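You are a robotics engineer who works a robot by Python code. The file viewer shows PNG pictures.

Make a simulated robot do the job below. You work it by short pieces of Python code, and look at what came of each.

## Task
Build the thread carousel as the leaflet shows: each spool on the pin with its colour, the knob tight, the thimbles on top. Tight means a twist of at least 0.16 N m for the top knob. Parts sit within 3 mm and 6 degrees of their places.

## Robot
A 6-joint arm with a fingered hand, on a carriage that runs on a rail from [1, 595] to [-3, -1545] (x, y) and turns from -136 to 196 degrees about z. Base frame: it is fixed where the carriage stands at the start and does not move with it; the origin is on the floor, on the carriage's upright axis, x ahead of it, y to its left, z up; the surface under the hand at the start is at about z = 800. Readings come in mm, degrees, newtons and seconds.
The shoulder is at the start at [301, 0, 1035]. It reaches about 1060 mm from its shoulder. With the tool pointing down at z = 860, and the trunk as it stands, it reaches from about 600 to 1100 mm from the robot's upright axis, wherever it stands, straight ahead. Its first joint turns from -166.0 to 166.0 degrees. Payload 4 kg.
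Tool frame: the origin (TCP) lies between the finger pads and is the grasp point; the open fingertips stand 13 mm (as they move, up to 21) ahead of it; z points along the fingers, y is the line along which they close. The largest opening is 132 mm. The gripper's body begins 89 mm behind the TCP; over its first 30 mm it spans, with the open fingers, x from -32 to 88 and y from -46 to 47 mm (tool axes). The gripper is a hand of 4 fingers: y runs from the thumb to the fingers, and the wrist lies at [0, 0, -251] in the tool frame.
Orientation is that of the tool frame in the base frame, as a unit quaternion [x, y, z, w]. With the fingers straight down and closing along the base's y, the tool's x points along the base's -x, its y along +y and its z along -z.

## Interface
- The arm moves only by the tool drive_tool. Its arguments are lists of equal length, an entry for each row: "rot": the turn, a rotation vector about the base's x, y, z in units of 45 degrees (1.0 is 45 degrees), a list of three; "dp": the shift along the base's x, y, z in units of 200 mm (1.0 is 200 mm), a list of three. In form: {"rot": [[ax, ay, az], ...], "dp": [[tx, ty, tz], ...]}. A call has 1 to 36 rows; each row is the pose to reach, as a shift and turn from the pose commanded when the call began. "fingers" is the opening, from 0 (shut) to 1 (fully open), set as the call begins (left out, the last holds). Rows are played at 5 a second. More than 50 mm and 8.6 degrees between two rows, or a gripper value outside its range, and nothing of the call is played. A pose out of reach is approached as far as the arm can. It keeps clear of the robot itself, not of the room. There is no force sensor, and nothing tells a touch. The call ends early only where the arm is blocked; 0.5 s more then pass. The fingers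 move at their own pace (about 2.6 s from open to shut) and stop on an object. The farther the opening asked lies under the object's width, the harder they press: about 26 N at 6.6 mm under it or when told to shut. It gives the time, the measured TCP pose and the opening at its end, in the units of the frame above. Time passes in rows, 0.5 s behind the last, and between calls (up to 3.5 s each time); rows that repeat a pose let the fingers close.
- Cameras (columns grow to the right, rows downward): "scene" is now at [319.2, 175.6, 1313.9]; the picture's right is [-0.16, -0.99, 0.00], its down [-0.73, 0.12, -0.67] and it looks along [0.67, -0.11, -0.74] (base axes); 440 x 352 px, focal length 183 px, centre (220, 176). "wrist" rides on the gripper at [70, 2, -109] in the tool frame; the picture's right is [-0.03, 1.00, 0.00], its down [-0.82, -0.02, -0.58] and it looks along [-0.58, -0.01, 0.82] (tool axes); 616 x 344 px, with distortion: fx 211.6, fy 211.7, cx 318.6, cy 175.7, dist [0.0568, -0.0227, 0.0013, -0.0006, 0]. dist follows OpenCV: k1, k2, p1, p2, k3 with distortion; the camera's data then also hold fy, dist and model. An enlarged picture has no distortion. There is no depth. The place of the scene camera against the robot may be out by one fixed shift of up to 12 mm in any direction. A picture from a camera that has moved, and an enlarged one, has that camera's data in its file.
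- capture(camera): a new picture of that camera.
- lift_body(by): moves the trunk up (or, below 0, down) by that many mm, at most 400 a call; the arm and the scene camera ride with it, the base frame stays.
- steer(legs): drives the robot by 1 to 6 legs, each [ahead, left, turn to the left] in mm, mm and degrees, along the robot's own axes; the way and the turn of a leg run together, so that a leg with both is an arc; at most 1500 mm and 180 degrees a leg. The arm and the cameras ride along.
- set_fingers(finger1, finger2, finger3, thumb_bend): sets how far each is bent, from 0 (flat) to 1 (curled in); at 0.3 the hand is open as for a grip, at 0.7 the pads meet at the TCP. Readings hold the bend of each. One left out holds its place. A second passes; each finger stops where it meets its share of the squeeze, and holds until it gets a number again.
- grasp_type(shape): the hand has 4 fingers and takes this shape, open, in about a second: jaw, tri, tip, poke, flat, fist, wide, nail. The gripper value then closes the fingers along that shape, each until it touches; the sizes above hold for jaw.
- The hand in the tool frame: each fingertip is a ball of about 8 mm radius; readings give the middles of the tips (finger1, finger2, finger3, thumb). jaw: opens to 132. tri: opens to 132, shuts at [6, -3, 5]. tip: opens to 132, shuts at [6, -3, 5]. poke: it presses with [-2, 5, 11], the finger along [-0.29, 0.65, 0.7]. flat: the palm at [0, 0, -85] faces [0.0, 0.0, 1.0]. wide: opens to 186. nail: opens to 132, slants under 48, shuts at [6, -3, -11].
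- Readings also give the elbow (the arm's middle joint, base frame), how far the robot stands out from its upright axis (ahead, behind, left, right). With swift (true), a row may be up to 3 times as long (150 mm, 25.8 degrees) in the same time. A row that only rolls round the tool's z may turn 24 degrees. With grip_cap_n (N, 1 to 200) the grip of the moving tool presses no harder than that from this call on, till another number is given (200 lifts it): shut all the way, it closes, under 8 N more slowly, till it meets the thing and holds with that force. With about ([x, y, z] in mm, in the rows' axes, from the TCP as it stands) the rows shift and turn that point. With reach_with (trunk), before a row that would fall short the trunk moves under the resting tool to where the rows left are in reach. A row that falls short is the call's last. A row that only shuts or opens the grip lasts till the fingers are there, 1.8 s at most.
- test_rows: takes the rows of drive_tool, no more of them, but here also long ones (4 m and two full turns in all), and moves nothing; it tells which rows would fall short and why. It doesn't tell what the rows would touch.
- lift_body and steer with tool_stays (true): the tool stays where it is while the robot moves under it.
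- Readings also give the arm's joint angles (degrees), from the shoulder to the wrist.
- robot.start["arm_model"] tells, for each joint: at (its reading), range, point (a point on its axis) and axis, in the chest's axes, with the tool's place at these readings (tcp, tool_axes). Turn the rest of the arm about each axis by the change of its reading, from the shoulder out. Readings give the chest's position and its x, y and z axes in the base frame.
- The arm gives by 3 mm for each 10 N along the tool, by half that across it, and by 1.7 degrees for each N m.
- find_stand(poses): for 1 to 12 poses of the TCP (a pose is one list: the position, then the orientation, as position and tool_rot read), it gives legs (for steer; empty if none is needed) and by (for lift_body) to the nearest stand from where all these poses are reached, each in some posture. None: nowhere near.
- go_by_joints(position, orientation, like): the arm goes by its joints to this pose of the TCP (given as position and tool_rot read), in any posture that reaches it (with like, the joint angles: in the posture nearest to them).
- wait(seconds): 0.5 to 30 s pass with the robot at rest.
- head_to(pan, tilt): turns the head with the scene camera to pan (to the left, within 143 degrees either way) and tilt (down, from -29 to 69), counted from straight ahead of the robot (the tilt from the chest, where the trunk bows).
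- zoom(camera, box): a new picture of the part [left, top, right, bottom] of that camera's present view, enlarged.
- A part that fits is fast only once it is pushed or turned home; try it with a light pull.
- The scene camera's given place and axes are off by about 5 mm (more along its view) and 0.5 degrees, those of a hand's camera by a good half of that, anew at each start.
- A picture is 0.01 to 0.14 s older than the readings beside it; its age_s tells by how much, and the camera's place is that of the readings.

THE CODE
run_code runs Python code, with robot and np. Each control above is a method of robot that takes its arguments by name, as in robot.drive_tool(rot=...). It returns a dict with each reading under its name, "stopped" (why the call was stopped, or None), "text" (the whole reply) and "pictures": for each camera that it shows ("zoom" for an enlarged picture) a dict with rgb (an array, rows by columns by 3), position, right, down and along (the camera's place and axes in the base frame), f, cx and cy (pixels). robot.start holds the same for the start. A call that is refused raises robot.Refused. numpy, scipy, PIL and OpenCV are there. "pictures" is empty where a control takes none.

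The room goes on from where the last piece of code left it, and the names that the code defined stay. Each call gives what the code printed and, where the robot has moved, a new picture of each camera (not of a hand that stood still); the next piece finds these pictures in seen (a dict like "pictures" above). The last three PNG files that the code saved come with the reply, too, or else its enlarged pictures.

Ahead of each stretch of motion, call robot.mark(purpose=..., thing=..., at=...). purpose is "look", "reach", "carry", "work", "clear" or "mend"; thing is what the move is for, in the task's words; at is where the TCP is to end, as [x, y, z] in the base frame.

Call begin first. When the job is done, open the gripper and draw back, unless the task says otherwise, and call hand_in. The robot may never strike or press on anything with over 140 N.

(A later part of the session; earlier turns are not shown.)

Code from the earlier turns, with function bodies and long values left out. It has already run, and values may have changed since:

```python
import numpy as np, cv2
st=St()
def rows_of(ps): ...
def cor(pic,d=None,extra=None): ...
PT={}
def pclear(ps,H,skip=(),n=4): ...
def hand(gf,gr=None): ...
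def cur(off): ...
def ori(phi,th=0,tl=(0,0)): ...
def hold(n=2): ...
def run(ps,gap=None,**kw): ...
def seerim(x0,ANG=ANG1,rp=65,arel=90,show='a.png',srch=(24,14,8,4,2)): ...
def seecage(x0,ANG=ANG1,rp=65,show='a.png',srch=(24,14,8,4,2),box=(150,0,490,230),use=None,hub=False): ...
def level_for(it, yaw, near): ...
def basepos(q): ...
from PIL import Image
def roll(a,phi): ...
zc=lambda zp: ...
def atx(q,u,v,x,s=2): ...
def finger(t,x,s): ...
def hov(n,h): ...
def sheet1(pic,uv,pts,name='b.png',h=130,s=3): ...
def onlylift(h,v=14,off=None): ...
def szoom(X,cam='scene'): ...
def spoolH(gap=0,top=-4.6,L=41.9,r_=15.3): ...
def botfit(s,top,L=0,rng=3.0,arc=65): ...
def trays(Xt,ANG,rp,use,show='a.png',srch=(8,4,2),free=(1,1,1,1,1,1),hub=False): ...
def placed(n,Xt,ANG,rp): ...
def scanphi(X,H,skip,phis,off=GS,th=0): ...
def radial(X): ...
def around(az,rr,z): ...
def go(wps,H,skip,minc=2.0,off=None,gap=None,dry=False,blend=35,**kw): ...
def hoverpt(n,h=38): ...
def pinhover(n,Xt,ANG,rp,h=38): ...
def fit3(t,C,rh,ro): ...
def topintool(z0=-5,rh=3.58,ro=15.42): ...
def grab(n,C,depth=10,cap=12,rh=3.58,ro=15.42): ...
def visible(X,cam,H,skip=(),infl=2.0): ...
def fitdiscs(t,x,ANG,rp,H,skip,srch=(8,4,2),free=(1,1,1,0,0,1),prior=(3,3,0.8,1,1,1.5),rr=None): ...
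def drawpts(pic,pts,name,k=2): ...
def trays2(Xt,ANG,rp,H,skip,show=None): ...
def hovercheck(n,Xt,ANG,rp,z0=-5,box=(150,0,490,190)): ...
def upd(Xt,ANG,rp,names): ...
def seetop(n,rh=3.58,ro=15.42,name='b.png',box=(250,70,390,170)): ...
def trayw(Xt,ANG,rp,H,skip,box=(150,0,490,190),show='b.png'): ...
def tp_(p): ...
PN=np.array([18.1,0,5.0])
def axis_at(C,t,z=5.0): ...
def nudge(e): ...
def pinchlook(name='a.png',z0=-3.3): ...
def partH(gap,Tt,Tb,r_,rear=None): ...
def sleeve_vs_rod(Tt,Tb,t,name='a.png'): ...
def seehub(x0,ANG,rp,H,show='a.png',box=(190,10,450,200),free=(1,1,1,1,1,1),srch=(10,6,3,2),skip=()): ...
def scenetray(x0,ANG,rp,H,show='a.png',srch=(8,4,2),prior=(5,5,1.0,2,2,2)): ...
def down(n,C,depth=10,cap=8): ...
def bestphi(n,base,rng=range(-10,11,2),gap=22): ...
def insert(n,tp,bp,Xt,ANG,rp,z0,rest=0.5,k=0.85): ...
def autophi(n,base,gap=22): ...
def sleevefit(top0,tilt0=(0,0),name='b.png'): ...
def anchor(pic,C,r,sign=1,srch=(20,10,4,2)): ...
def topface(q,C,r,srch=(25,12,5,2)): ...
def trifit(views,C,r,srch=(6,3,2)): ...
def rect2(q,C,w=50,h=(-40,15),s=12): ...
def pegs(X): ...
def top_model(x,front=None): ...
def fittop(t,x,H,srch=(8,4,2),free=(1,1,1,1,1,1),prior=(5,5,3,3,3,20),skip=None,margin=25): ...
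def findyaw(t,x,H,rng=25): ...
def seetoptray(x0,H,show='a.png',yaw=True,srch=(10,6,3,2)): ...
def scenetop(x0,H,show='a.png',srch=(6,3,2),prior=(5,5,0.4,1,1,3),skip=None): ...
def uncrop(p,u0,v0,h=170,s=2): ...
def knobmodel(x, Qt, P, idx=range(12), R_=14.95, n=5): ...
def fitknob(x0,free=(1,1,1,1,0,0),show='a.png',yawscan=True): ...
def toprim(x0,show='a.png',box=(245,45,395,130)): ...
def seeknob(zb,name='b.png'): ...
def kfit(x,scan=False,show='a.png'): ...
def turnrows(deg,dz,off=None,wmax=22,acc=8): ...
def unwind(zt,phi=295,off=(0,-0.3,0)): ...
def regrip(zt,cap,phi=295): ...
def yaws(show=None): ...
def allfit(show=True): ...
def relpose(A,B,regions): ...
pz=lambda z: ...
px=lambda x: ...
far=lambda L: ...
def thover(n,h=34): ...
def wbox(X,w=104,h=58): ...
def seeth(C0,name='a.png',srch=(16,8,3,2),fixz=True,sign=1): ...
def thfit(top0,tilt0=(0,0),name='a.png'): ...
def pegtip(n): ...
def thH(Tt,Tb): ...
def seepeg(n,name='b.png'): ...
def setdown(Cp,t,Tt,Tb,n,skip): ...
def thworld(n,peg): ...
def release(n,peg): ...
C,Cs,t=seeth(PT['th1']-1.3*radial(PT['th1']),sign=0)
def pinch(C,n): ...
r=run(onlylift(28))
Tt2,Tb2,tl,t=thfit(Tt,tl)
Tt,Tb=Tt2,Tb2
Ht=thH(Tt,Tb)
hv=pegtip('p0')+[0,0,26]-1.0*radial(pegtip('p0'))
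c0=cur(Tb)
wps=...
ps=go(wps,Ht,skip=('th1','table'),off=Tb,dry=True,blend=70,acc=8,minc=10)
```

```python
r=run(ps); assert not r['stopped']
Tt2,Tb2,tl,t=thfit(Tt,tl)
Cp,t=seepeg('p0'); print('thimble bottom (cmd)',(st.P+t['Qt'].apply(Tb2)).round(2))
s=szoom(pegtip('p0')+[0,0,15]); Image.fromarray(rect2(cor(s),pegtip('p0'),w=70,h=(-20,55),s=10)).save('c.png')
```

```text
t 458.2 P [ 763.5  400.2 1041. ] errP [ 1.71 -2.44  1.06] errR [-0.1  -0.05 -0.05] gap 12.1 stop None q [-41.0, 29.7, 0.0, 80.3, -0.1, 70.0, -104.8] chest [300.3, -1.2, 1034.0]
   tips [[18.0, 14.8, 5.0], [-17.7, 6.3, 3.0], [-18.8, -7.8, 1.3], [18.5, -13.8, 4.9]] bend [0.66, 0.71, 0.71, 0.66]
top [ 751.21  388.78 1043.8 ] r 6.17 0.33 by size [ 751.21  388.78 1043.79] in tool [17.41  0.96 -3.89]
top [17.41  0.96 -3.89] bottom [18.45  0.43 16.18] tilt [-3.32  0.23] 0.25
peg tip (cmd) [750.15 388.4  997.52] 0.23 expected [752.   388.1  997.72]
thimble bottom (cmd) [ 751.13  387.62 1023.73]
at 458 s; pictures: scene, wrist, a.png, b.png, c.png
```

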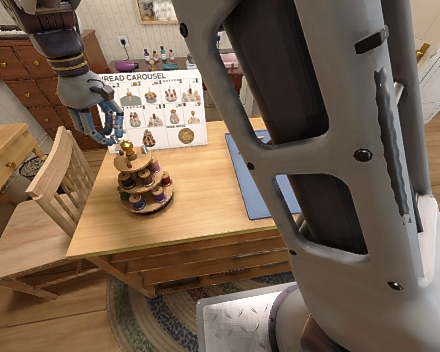

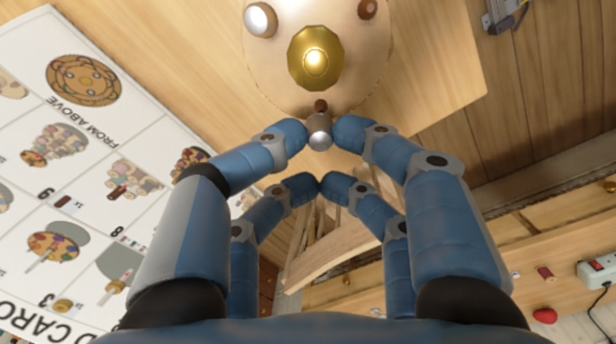

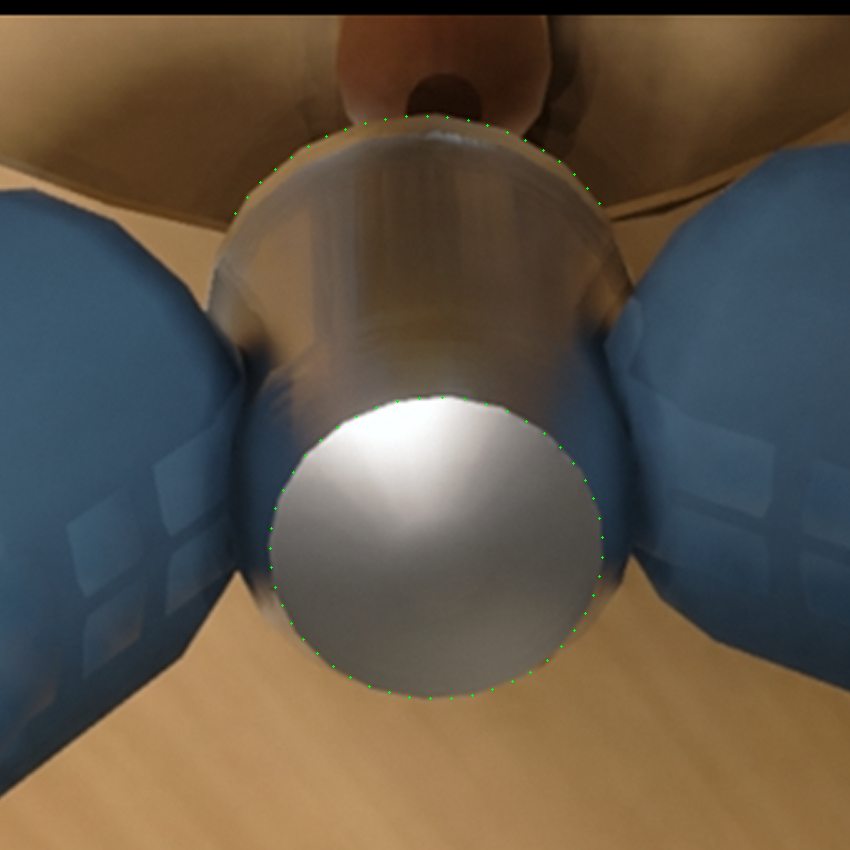

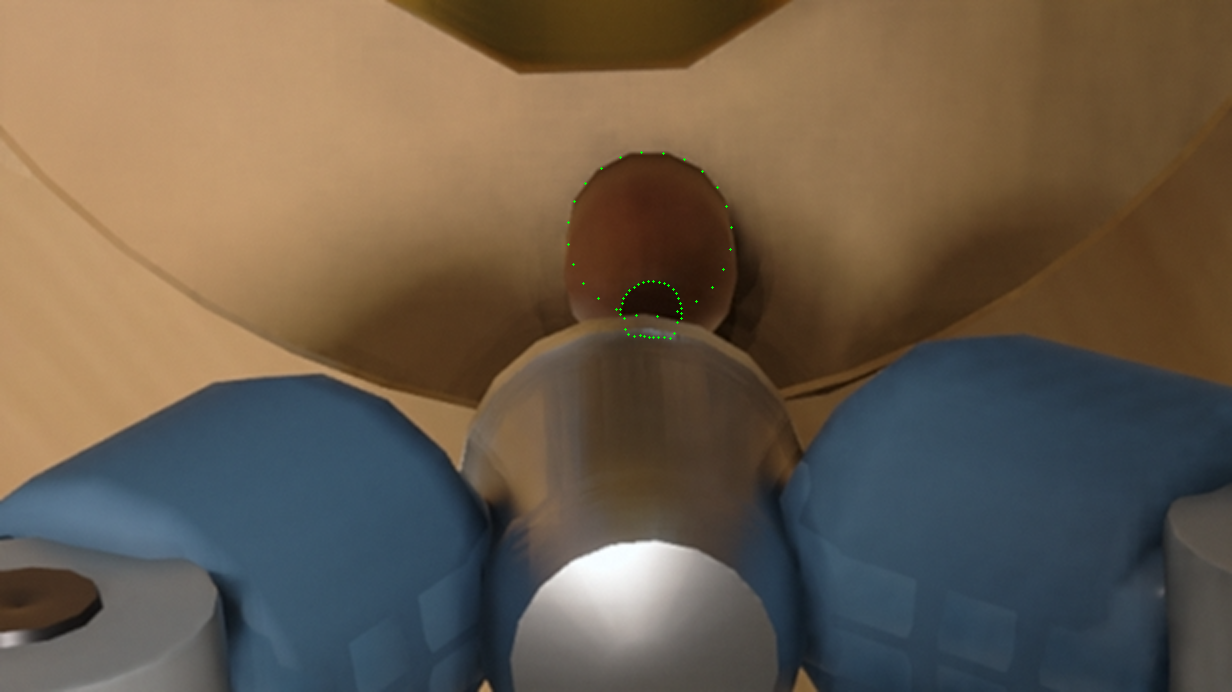

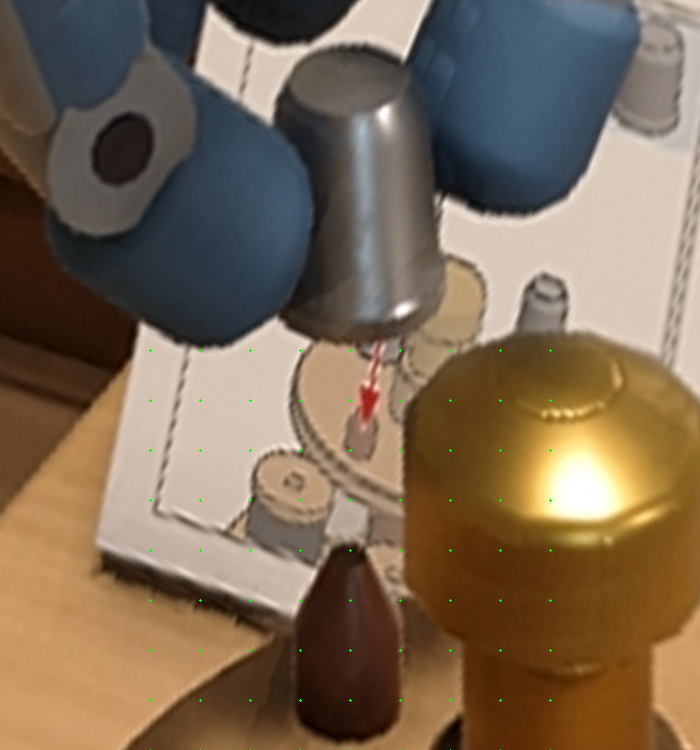

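```python
Tt,Tb=Tt2,Tb2
r=setdown(Cp+[0,0,0.2],t,Tt,Tb,'p0',('th1',))
Tt3,Tb3,tl,t=thfit(Tt,tl)
s=szoom(pegtip('p0')); Image.fromarray(rect2(cor(s),pegtip('p0'),w=70,h=(-30,30),s=12)).save('c.png')
```

```text
correction [-1.   0.5  0. ]
7 rows; end q [ -41.   31.   84.    0.   65. -105.] margins [123.  87.  63. 164.  45.  67.] max step 1.2
[(12.1, 'part', 'knob', 2), (13.9, 'th', 'knob', 6), (15.5, 'f1', 'knob', 2), (21.8, 'part', 'sleeveR', 20), (22.3, 'part', 'rod', 14)]
t 459.9 P [762.2 403.2 999.5] errP [1.41 0.06 0.1 ] errR [-0.1  -0.05 -0.05] gap 12.1 stop None q [-41.2, 31.4, 0.0, 84.0, -0.1, 64.6, -104.6] chest [300.4, -1.2, 1034.0]
   tips [[18.0, 14.8, 5.0], [-17.7, 6.3, 3.0], [-18.8, -7.8, 1.3], [18.5, -13.8, 4.9]] bend [0.66, 0.71, 0.71, 0.66]
top [ 750.23  389.23 1003.29] r 6.152 0.31 by size [ 750.32  389.36 1002.98] in tool [17.43  0.91 -3.9 ]
top [17.36  0.91 -3.74] bottom [16.95  1.6  16.34] tilt [2.03 0.87] 0.99
at 460 s; pictures: scene, wrist, a.png, c.png
```

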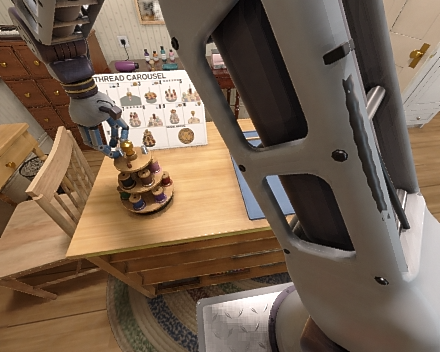

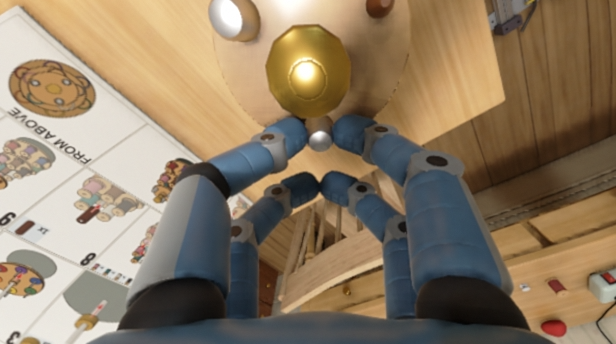

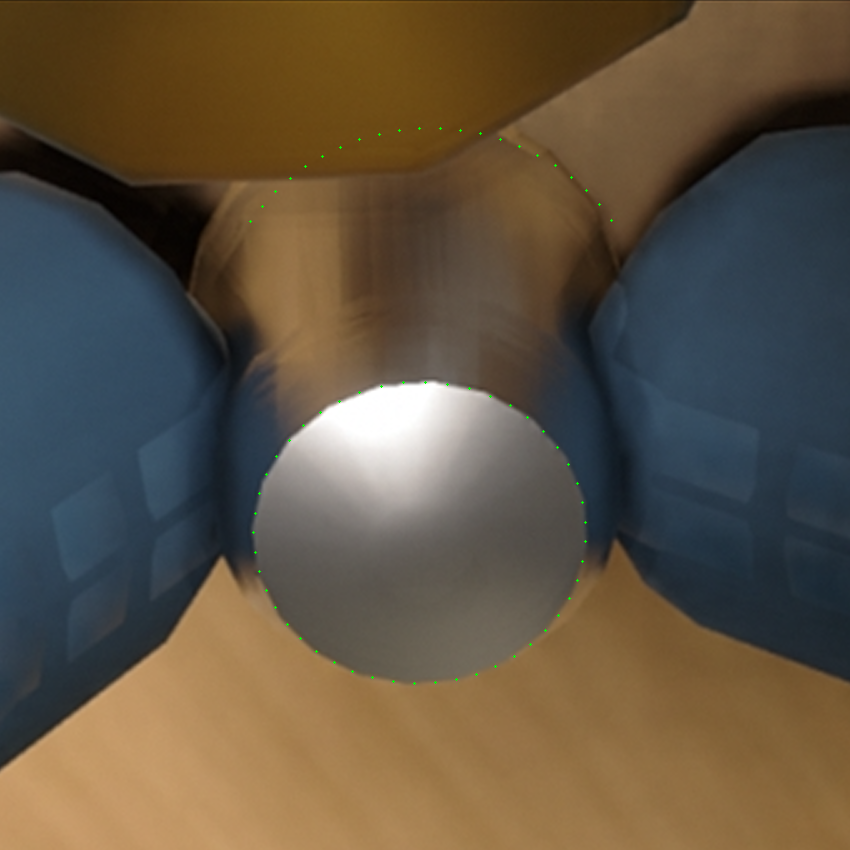

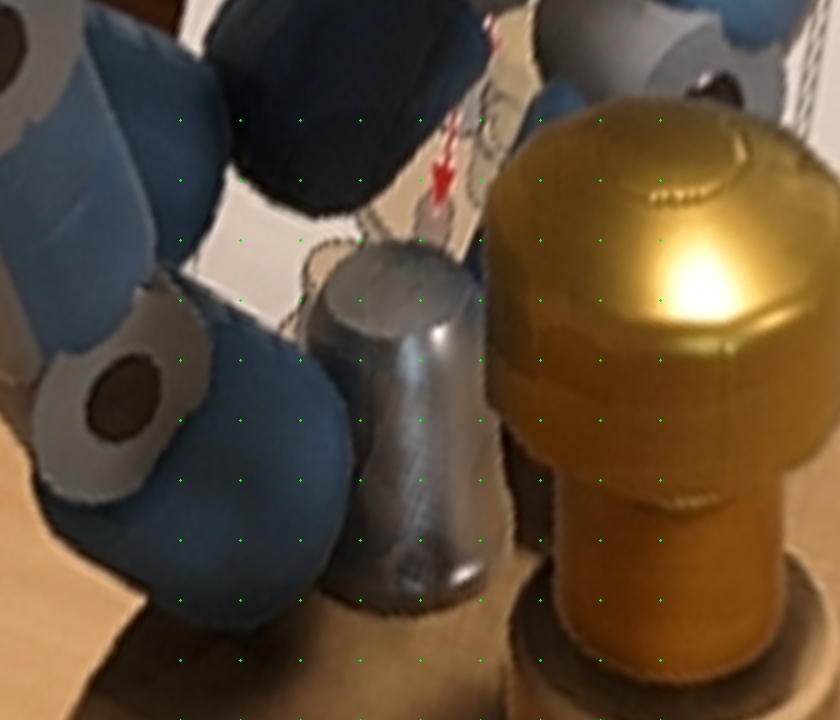

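```python
C,Cs,t=release('th1','p0')
c0=cur(PN); hv=thover('th0')
wps=[(c0+[0,0,20],236,0,12),(c0+[4,-4,72],233,0,26),(np.array([715,170,1050]),190,0,45),(hv+[4,25,55],122,0,42),(hv+[0,0,22],116,0,18),(hv,116,0,10)]
ps=go(wps,hand(28),skip=('table',),off=PN,dry=True,blend=45,acc=9)
for p in ps: print((p[0]+p[1].apply(PN)).round(0),round(p[2],1))
print(pclear(ps[3:],hand(28),skip=('table',),n=5))
```

```text
t 461.5 P [762.2 403.1 999.6] errP [ 1.41 -0.04  0.2 ] errR [-0.1  -0.05 -0.05] gap 27.4 stop None q [-41.2, 31.4, 0.0, 84.0, -0.1, 64.6, -104.6] chest [300.3, -1.2, 1034.0]
   tips [[18.2, 22.4, 6.5], [-17.5, 22.0, 4.6], [-17.7, -21.3, 5.1], [18.7, -21.8, 4.6]] bend [0.61, 0.62, 0.62, 0.61]
top [ 750.57  388.98 1003.02] r 6.189 0.2 by size [ 750.48  388.85 1003.34] in tool [17.46  0.48 -3.63]
24 rows; end q [ 32.  19. 131.  -0.  30. -58.] margins [123.  87.  16. 164.  42.  67.] max step 6.1
[(4.0, 'th', 'th1', 0), (5.6, 'f1', 'tray3', 0), (5.6, 'th', 'tray3', 0), (6.2, 'f1', 'th1', 0), (8.0, 'th', 'peg_p0', 0)]
[ 751.  388. 1002.] 236.0
[ 751.  388. 1017.] 235.8
[ 753.  386. 1039.] 234.6
[ 753.  375. 1062.] 231.4
[ 747.  343. 1063.] 224.6
[ 740.  305. 1060.] 217.1
[ 733.  267. 1057.] 209.5
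[ 726.  230. 1055.] 202.0
[ 719.  192. 1051.] 194.4
[ 711.  154. 1043.] 186.9
[ 702.  118. 1030.] 179.7
[ 694.   82. 1016.] 172.5
[ 685.   46. 1002.] 165.4
[677.  11. 988.] 158.2
[668. -25. 974.] 151.1
[659. -61. 960.] 143.9
[651. -97. 946.] 136.8
[ 642. -132.  932.] 129.8
[ 635. -161.  920.] 124.0
[ 631. -179.  906.] 120.1
[ 630. -190.  892.] 117.5
[ 629. -196.  879.] 116.1
[ 629. -196.  869.] 116.0
[ 629. -196.  862.] 116.0
[(21.0, 'f1', 'knob', 1), (22.2, 'f2', 'knob', 2), (27.4, 'f1', 'th0', 20), (27.9, 'th', 'th0', 20), (30.5, 'th', 'knob', 0)]
at 462 s; pictures: scene, wrist, a.png
```

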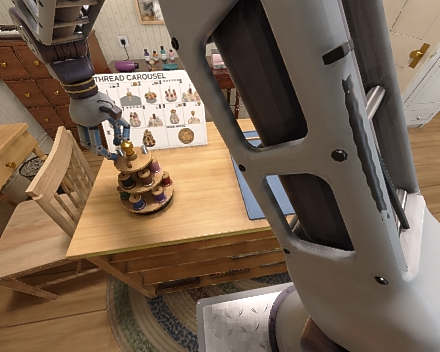

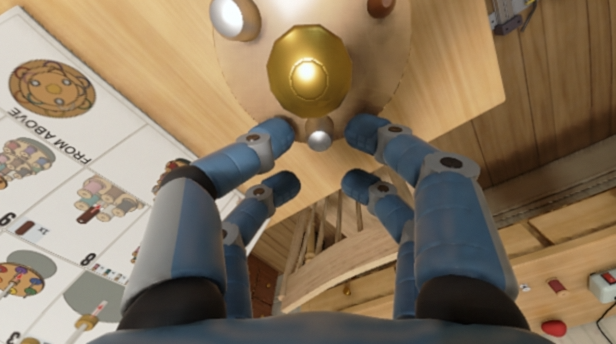

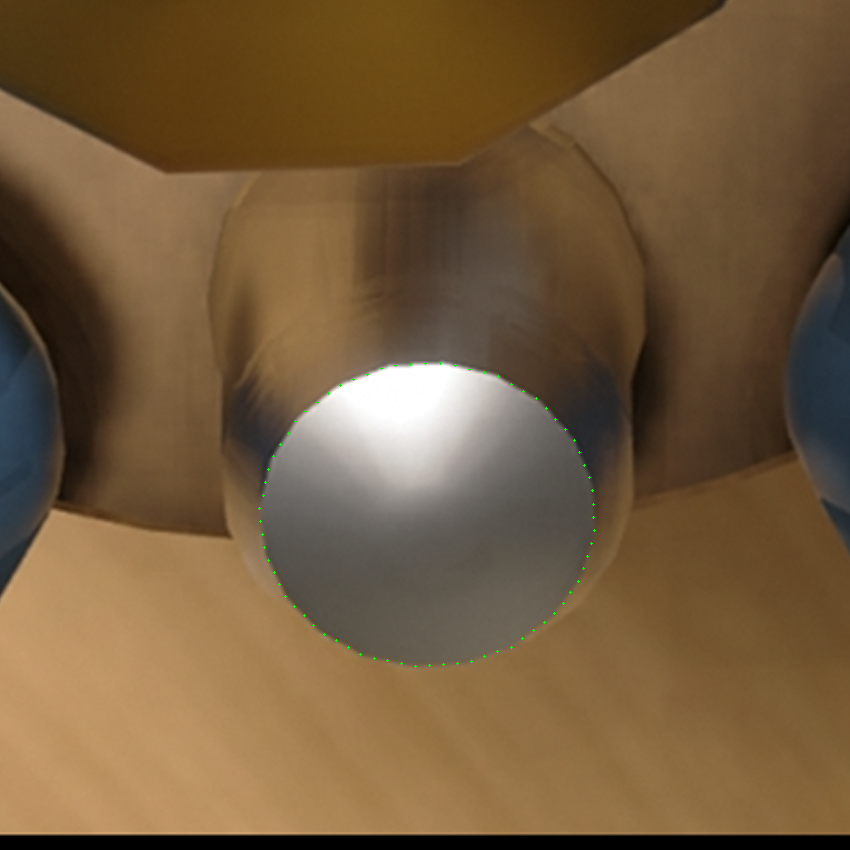

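```python
robot.mark(purpose='reach',thing='thimble',at=(PT['th0']-[0,0,7.5]-ori(116).apply(PN)).round(1).tolist())
r=run(ps); assert not r['stopped']
C,Cs,t=seeth(PT['th0']-1.3*radial(PT['th0']),sign=0)
```

```text
t 466.8 P [ 638.7 -211.9  867.4] errP [2.02 0.51 0.76] errR [ 0.22  0.13 -0.01] gap 27.4 stop None q [32.3, 18.9, 0.0, 130.9, 0.2, 30.4, -58.5] chest [300.4, -1.2, 1034.0]
   tips [[18.2, 22.4, 6.5], [-17.5, 22.0, 4.6], [-17.7, -21.3, 5.1], [18.7, -21.8, 4.6]] bend [0.61, 0.62, 0.62, 0.61]
top [ 628.3  -197.61  827.64] r 6.191 0.13 by size [ 628.23 -197.45  828.15] in tool [16.84 -1.05 39.06]
at 467 s; pictures: scene, wrist, a.png
```

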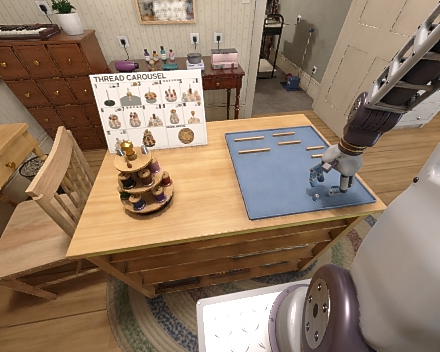

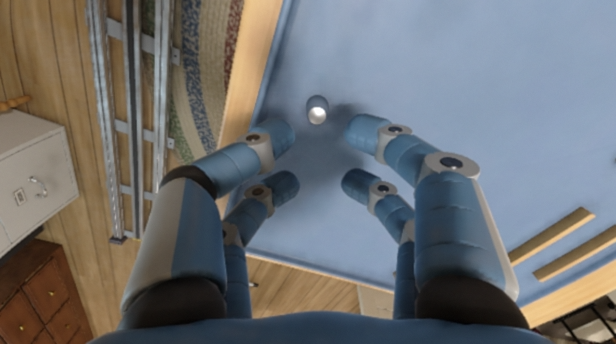

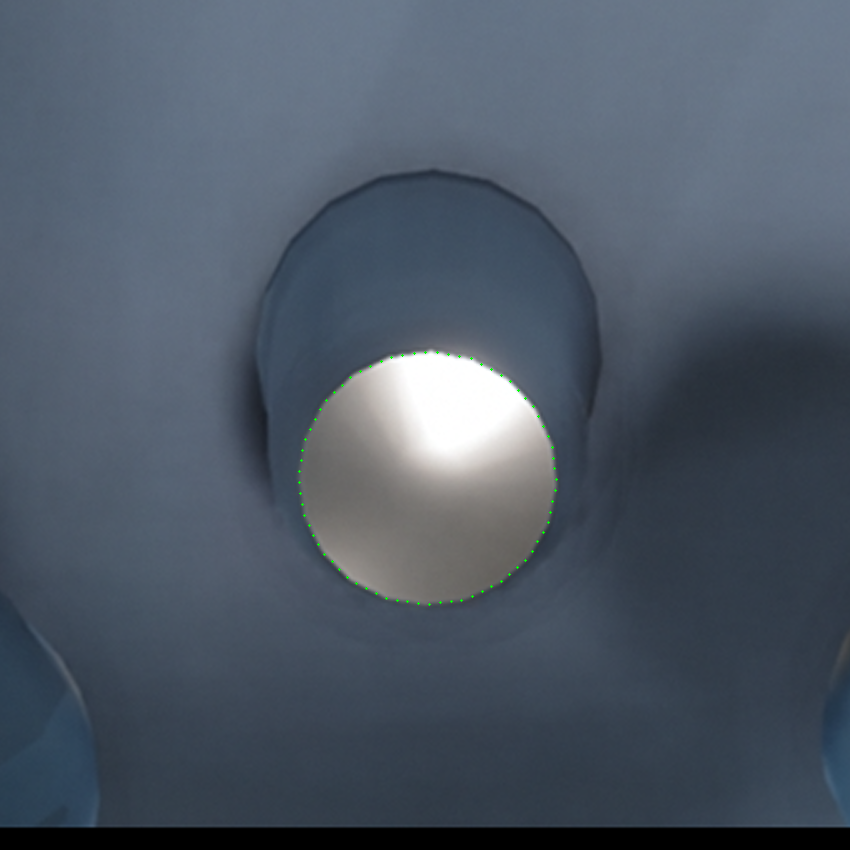

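```python
Tt,Tb,tl,t=pinch((C+Cs)/2,'th0')
```

```text
5 rows; end q [ 32.  24. 132.  -0.  24. -58.] margins [132.  94.  15. 164.  86. 114.] max step 1.8
[(6.9, 'th', 'rim', 14), (19.6, 'f3', 'rim', 14), (45.8, 'f1', 'rim', 14), (61.5, 'f2', 'rim', 14), (96.5, 'body', 'rim', 14)]
t 468.1 P [ 636.1 -214.1  827.4] errP [ 0.16 -0.46  2.01] errR [ 0.28  0.23 -0.01] gap 27.4 stop None q [32.5, 24.1, 0.0, 132.0, 0.3, 24.2, -58.8] chest [300.4, -1.2, 1034.0]
   tips [[18.2, 22.4, 6.5], [-17.5, 22.0, 4.6], [-17.7, -21.3, 5.1], [18.7, -21.8, 4.6]] bend [0.61, 0.62, 0.62, 0.61]
top [ 628.17 -196.6   827.89] r 6.085 0.22 by size [ 628.47 -197.24  826.38] in tool [18.74  0.5  -2.42]
axis at tips [18.71  0.51  5.  ]
Traceback (most recent call last):
  File "code225", line 1, in <module>
    Tt,Tb,tl,t=pinch((C+Cs)/2,'th0')
               ~~~~~^^^^^^^^^^^^^^^^
  File "code219", line 4, in pinch
    assert np.linalg.norm(Cs-C2)<1.6 and np.hypot(a[0]-18,a[1])<3
           ^^^^^^^^^^^^^^^^^^^^^^^^^^^^^^^^^^^^^^^^^^^^^^^^^^^^^^
AssertionError
at 468 s; pictures: scene, wrist, 2193_zoom.png
```

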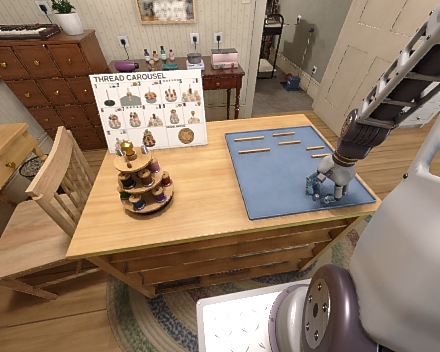

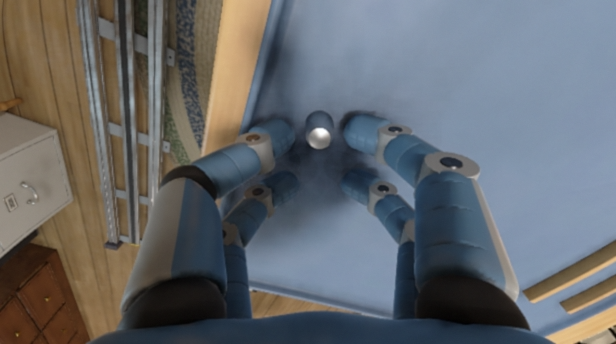

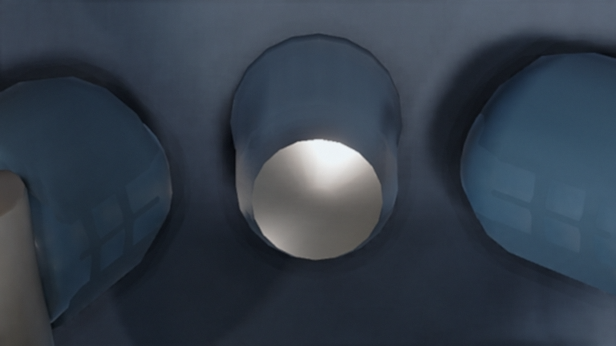

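```python
C2,Cs,t=seeth(C,sign=0,name=None); Cm=0.25*C2+0.75*Cs; a=axis_at(Cm,t); print(a.round(2))
p=nudge(a[:2]-[18.0,-0.1]); p=[(p[0][0]-[0,0,0.8],)+p[0][1:]]
run(p*7,gap=7.5,grip_cap_n=5)
Tt,Tb,tl,t=thfit([18.1,0,-2.2])
```

```text
top [ 628.22 -196.7   827.64] r 6.101 0.23 by size [ 628.46 -197.22  826.43] in tool [18.62  0.5  -2.17]
[18.16  0.5   5.  ]
t 469.6 P [ 638.  -213.9  826.2] errP [ 1.59 -0.67  1.61] errR [ 0.22  0.13 -0.01] gap 12.4 stop None q [32.5, 24.3, 0.0, 131.9, 0.3, 24.1, -58.7] chest [300.3, -1.2, 1034.0]
   tips [[18.5, 14.9, 4.4], [-18.3, 7.2, 3.0], [-17.0, -6.7, 2.3], [18.1, -13.7, 5.0]] bend [0.66, 0.71, 0.71, 0.66]
top [ 629.04 -197.1   826.79] r 6.204 0.22 by size [ 628.92 -196.85  827.39] in tool [17.74  0.44 -2.11]
top [17.88  0.44 -2.41] bottom [18.79  0.5  17.67] tilt [2.65 1.15] 0.41
at 470 s; pictures: scene, wrist, a.png
```

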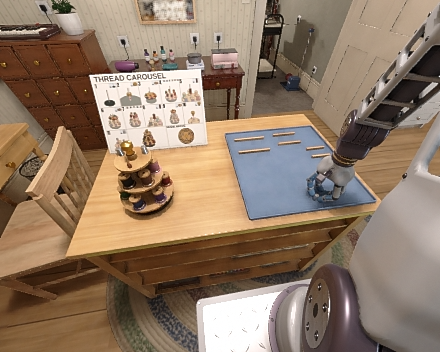

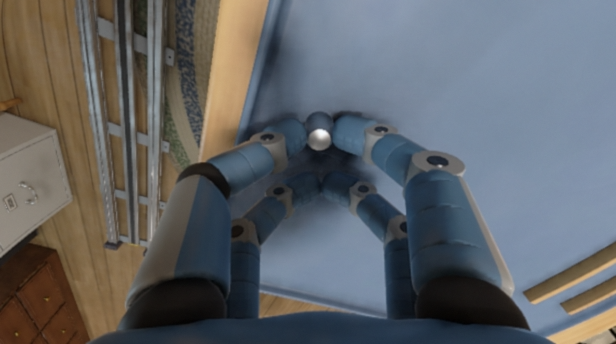

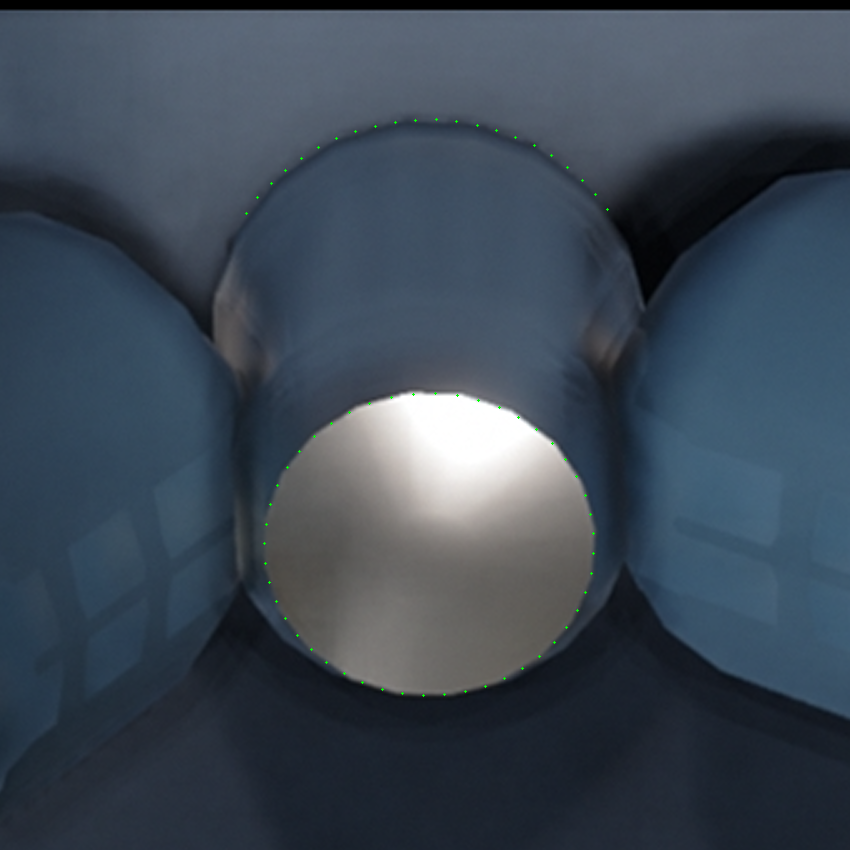

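```python
robot.mark(purpose='carry',thing='thimble',at=(pegtip('p1')-[0,0,14.8]-ori(4).apply(Tb)).round(1).tolist())
r=run(onlylift(28))
Tt2,Tb2,tl,t=thfit(Tt,tl)
assert np.linalg.norm(Tt2-Tt)<1.8 and np.linalg.norm(Tb2-Tb)<2.2
Tt,Tb=Tt2,Tb2; Ht=thH(Tt,Tb); hv=pegtip('p1')+[0,0,26]-1.2*radial(pegtip('p1')); c0=cur(Tb)
wps=[(c0+[4,20,70],110,0,30),(np.array([668,160,1035]),42,0,45),(hv+[-10,-45,26],10,0,22),(hv+[0,0,12],4,0,10),(hv,4,0,7)]
ps=go(wps,Ht,skip=('th0','table'),off=Tb,dry=True,blend=70,acc=8,minc=8)
for p in ps: print((p[0]+p[1].apply(Tb)).round(0),round(p[2],1))
print(robot.test_rows(**rows_of(ps))['text'][:600])
```

```text
t 470.7 P [ 637.4 -213.1  854.5] errP [0.99 0.13 1.91] errR [ 0.22  0.13 -0.01] gap 12.4 stop None q [32.4, 20.6, 0.0, 131.2, 0.2, 28.4, -58.6] chest [300.3, -1.2, 1034.0]
   tips [[18.2, 14.6, 5.0], [-18.3, 7.2, 3.0], [-17.0, -6.7, 2.3], [18.1, -13.7, 5.0]] bend [0.66, 0.71, 0.71, 0.66]
top [ 628.96 -196.95  855.  ] r 6.185 0.24 by size [ 628.91 -196.84  855.26] in tool [17.9   0.43 -2.38]
top [17.96  0.43 -2.51] bottom [18.69  0.51 17.57] tilt [2.01 0.8 ] 0.18
27 rows; end q [-44.  17.  99.   0.  63. 130.] margins [120.  82.  14. 164.  50.  42.] max step 13.3
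[(14.5, 'part', 'knob', 80), (17.4, 'f1', 'knob', 80), (19.1, 'th', 'knob', 80), (25.8, 'part', 'peg_p1', 80), (30.6, 'part', 'rod', 80)]
[ 629. -194.  842.] 115.4
[ 630. -190.  856.] 114.2
[ 631. -184.  877.] 112.4
[ 633. -170.  901.] 108.8
[ 637. -139.  919.] 102.5
[ 640. -103.  933.] 95.3
[644. -68. 947.] 88.1
[648. -32. 961.] 80.8
[652.   4. 975.] 73.6
[655.  39. 988.] 66.4
[ 659.   75. 1002.] 59.2
[ 663.  111. 1016.] 51.9
[ 666.  145. 1026.] 45.0
[ 670.  175. 1033.] 38.8
[ 673.  200. 1038.] 33.5
[ 675.  223. 1041.] 28.8
[ 677.  242. 1043.] 24.6
[ 679.  262. 1045.] 20.4
[ 682.  282. 1047.] 16.3
[ 684.  301. 1048.] 12.4
[ 686.  316. 1047.] 9.7
[ 689.  328. 1044.] 7.9
[ 691.  337. 1042.] 6.7
[ 693.  345. 1039.] 5.5
[ 694.  354. 1036.] 4.4
[ 695.  357. 1029.] 4.0
[ 695.  357. 1024.] 4.0
every row is in reach
fingertips at the last pose, as now bent (base frame): [[696.0, 343.0, 1037.0], [660.0, 347.0, 1039.0], [659.0, 361.0, 1040.0], [695.0, 371.0, 1037.0]]
at 471 s; pictures: scene, wrist, a.png
```

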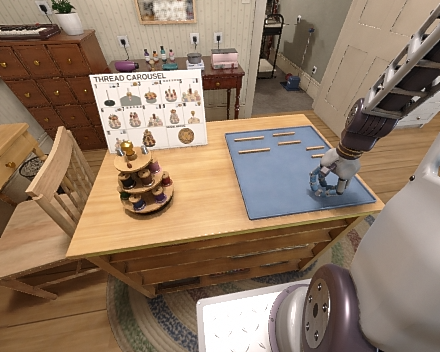

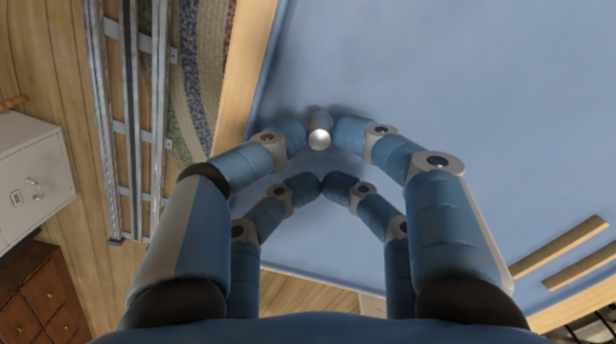

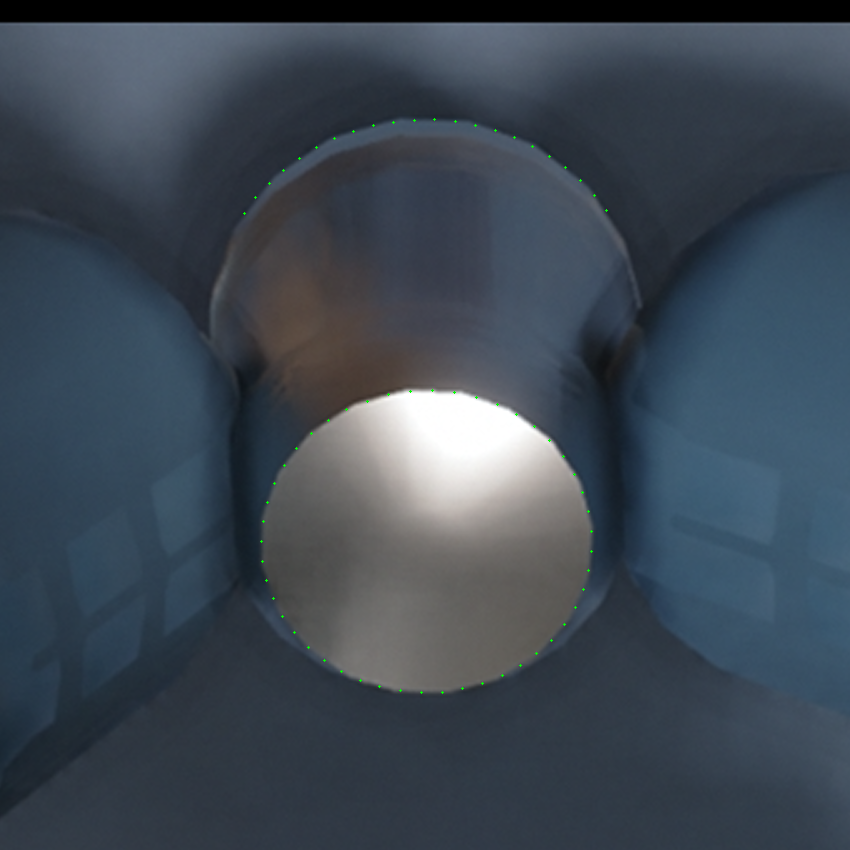

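```python
r=run(ps); assert not r['stopped']
Tt2,Tb2,tl,t=thfit(Tt,tl)
Cp,t=seepeg('p1'); print('thimble bottom (cmd)',(st.P+t['Qt'].apply(Tb2)).round(2))
s=szoom(pegtip('p1')+[0,0,15]); Image.fromarray(rect2(cor(s),pegtip('p1'),w=70,h=(-20,55),s=10)).save('c.png')
```

```text
t 476.5 P [ 677.1  354.4 1043. ] errP [ 0.74 -1.41  1.93] errR [ 0.   -0.11  0.13] gap 12.2 stop None q [-43.3, 17.2, 0.0, 99.7, -0.1, 63.0, 129.3] chest [300.3, -1.2, 1034.0]
   tips [[18.2, 14.6, 5.0], [-18.3, 7.2, 3.0], [-17.0, -6.7, 2.3], [18.1, -13.7, 5.0]] bend [0.66, 0.71, 0.71, 0.66]
top [ 694.37  356.59 1043.59] r 6.184 0.27 by size [ 694.48  356.59 1043.83] in tool [18.02  0.53 -2.48]
top [18.08  0.53 -2.6 ] bottom [18.83  0.6  17.48] tilt [-0.15 -2.28] 0.28
peg tip (cmd) [694.47 356.92 997.3 ] 0.34 expected [695.94 357.41 997.5 ]
thimble bottom (cmd) [ 695.23  356.54 1023.63]
at 477 s; pictures: scene, wrist, a.png, b.png, c.png
```

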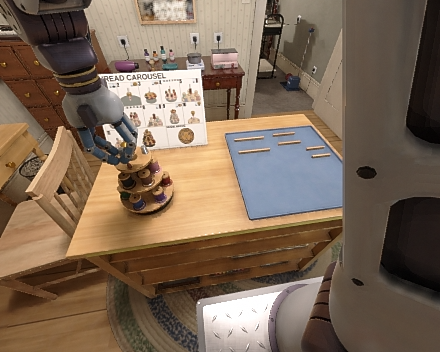

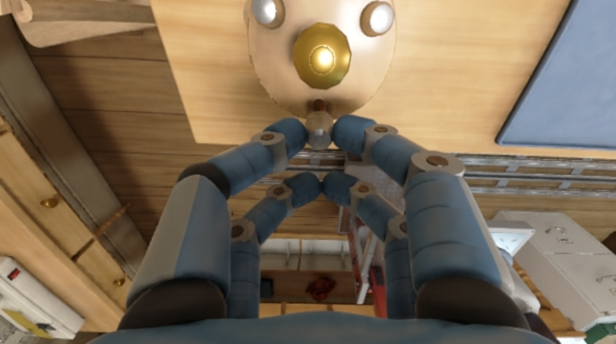

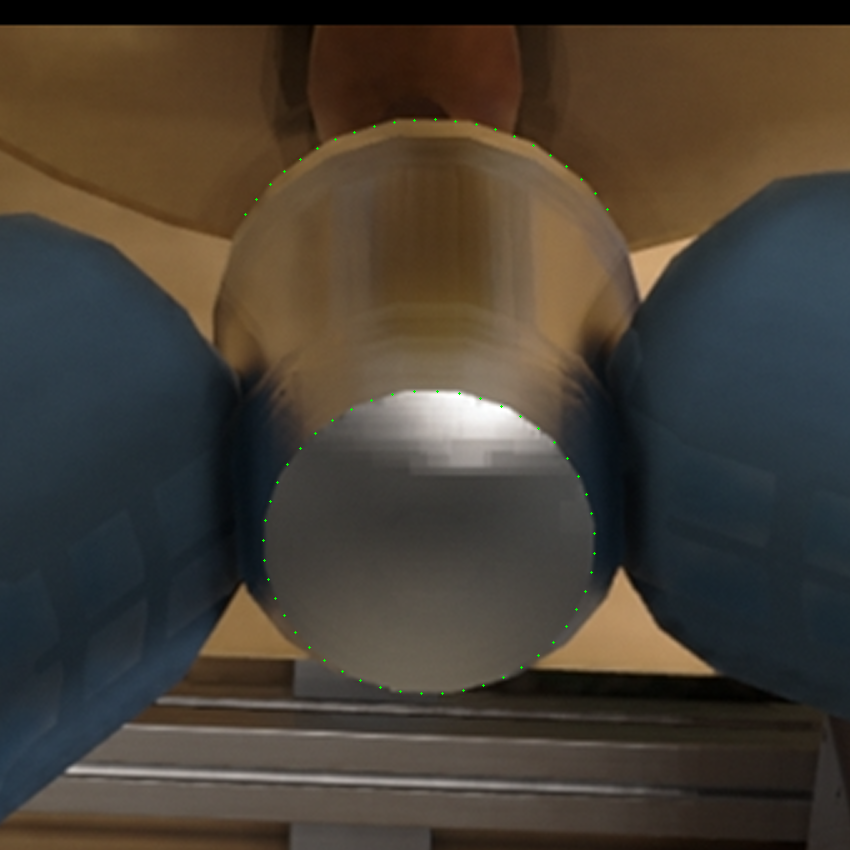

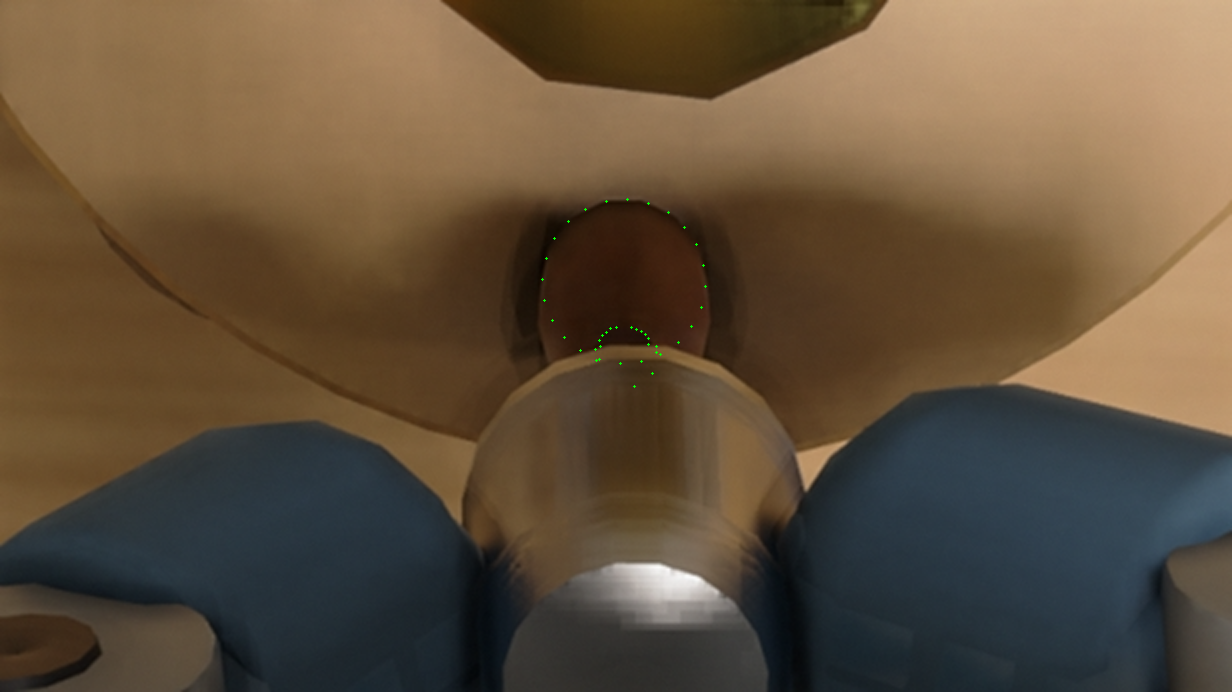

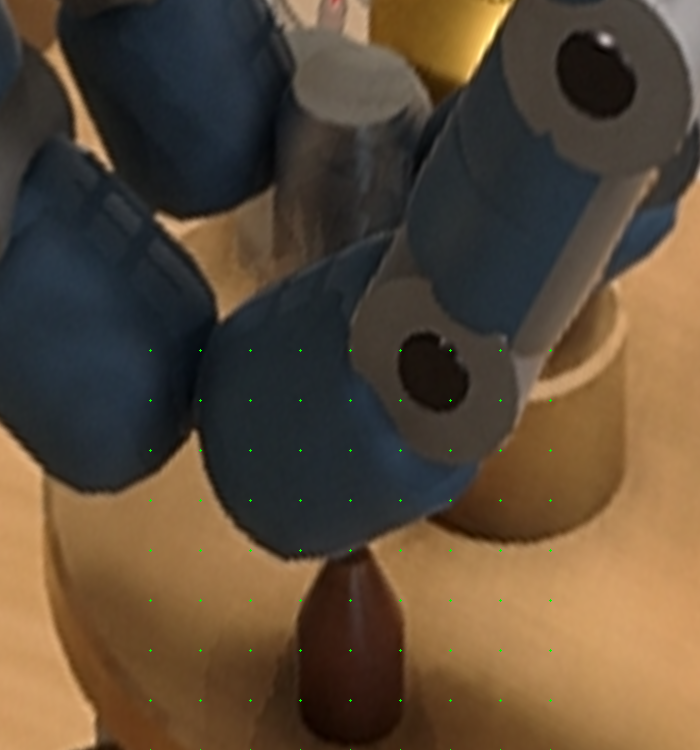

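```python
Tt,Tb=Tt2,Tb2
r=setdown(Cp,t,Tt,Tb,'p1',('th0',))
Tt3,Tb3,tl,t=thfit(Tt,tl)
s=szoom(pegtip('p1')); Image.fromarray(rect2(cor(s),pegtip('p1'),w=70,h=(-30,30),s=12)).save('c.png')
```

```text
correction [-0.56  0.37  0.  ]
7 rows; end q [-44.  20. 103.   0.  57. 130.] margins [120.  98.  44. 164.  52.  42.] max step 1.3
[(14.3, 'part', 'knob', 0), (16.6, 'f1', 'knob', 3), (18.5, 'th', 'knob', 2), (23.8, 'part', 'sleeveR', 20), (25.0, 'part', 'rod', 14)]
t 478.2 P [ 678.   356.6 1001.4] errP [2.2  0.43 1.12] errR [ 0.   -0.11  0.13] gap 12.2 stop None q [-43.4, 19.5, 0.0, 102.9, -0.1, 57.4, 129.4] chest [300.4, -1.2, 1034.0]
   tips [[18.2, 14.6, 5.0], [-18.3, 7.2, 3.0], [-17.0, -6.7, 2.3], [18.1, -13.7, 5.0]] bend [0.66, 0.71, 0.71, 0.66]
top [ 693.84  356.93 1002.89] r 6.181 0.28 by size [ 693.94  356.94 1003.08] in tool [18.05  0.52 -2.56]
top [18.1   0.52 -2.66] bottom [17.   -0.81 17.37] tilt [3.45 3.26] 1.32
at 478 s; pictures: scene, wrist, a.png, c.png
```

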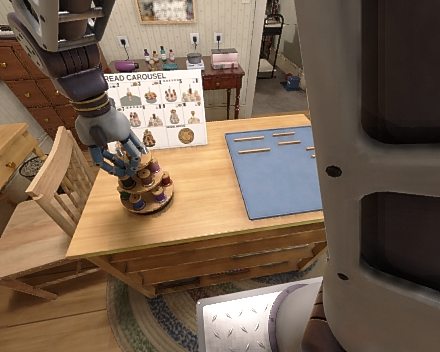

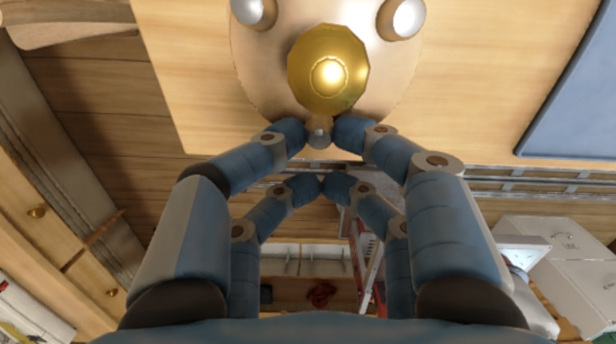

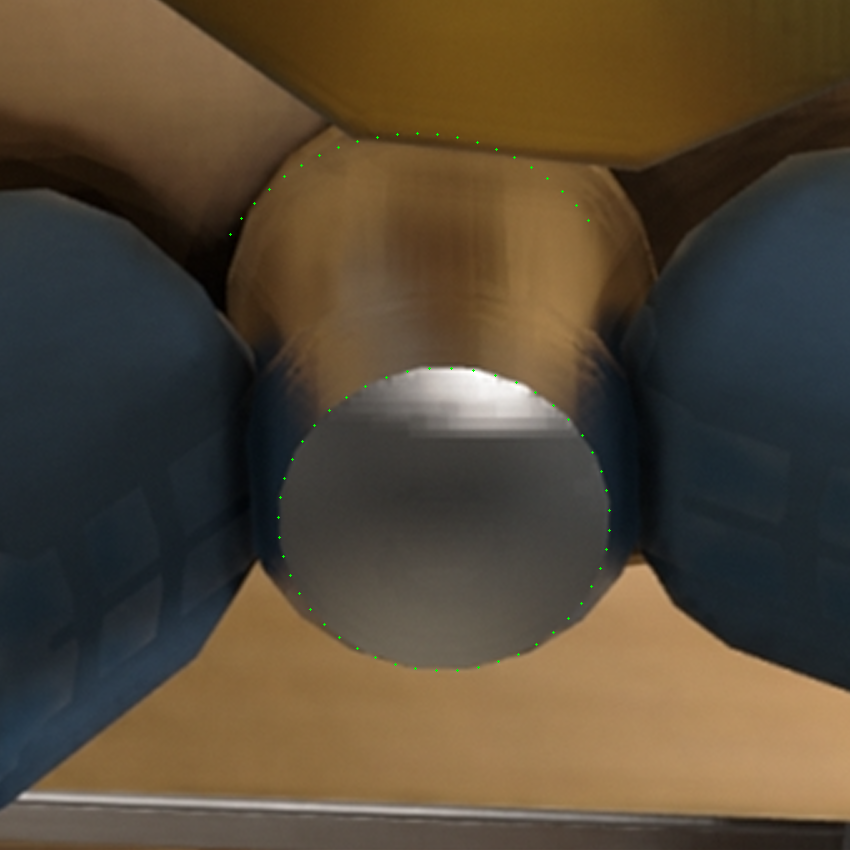

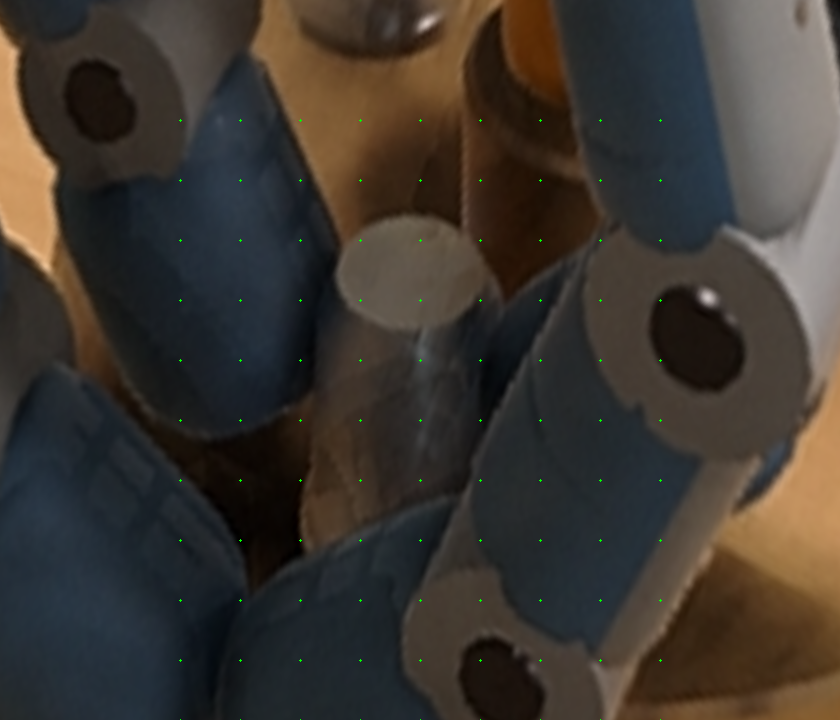

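```python
run([(st.P-[0,0,1.1],st.Q,st.phi,st.th,st.tl)])
C,Cs,t=release('th0','p1')
assert Cs[2]<1004
c0=cur(PN)
robot.mark(purpose='clear',thing='carousel',at=[700,140,1100])
wps=[(c0+[0,0,20],4,0,12),(c0+[-3,-3,74],6,0,24),(np.array([705,160,1100]),50,0,36)]
ps=go(wps,hand(28),skip=('table',),off=PN,dry=True,blend=40,acc=8)
for p in ps: print((p[0]+p[1].apply(PN)).round(0),round(p[2],1))
```

```text
t 478.8 P [ 677.9  355.3 1000.2] errP [ 2.1  -0.87  1.02] errR [ 0.01 -0.23  0.13] gap 12.1 stop None q [-43.4, 19.6, 0.0, 103.1, -0.1, 57.2, 129.4] chest [300.3, -1.2, 1034.0]
   tips [[18.2, 14.6, 5.0], [-18.3, 7.2, 3.0], [-17.0, -6.7, 2.3], [18.1, -13.7, 5.0]] bend [0.66, 0.71, 0.71, 0.66]
t 480.4 P [ 677.9  355.4 1000. ] errP [ 2.1  -0.77  0.82] errR [ 0.   -0.11  0.13] gap 27.6 stop None q [-43.4, 19.6, 0.0, 103.1, -0.1, 57.2, 129.4] chest [300.3, -1.2, 1034.0]
   tips [[17.4, 21.8, 6.3], [-17.8, 22.7, 4.3], [-18.4, -21.3, 5.2], [17.2, -21.6, 4.6]] bend [0.61, 0.62, 0.62, 0.62]
top [ 694.14  356.92 1002.8 ] r 6.186 0.28 by size [ 694.27  356.93 1003.07] in tool [18.35  0.53 -3.58]
13 rows; end q [-21.   2. 109.   0.  69.  61.] margins [120.  86.  38. 164.  46.  42.] max step 10.9
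[(4.9, 'f1', 'tray3', 0), (4.9, 'th', 'tray3', 0), (5.0, 'f1', 'th0', 0), (5.4, 'th', 'th0', 0), (8.8, 'f1', 'peg_p1', 0)]
[ 694.  357. 1001.] 4.0
[ 694.  357. 1013.] 4.1
[ 693.  356. 1032.] 4.7
[ 692.  354. 1055.] 5.9
[ 692.  334. 1071.] 10.6
[ 694.  305. 1076.] 17.2
[ 697.  273. 1081.] 24.3
[ 699.  242. 1087.] 31.5
[ 701.  214. 1091.] 37.8
[ 703.  192. 1095.] 42.8
[ 704.  175. 1097.] 46.5
[ 705.  165. 1099.] 48.9
[ 705.  160. 1100.] 50.0
at 480 s; pictures: scene, wrist, a.png
```

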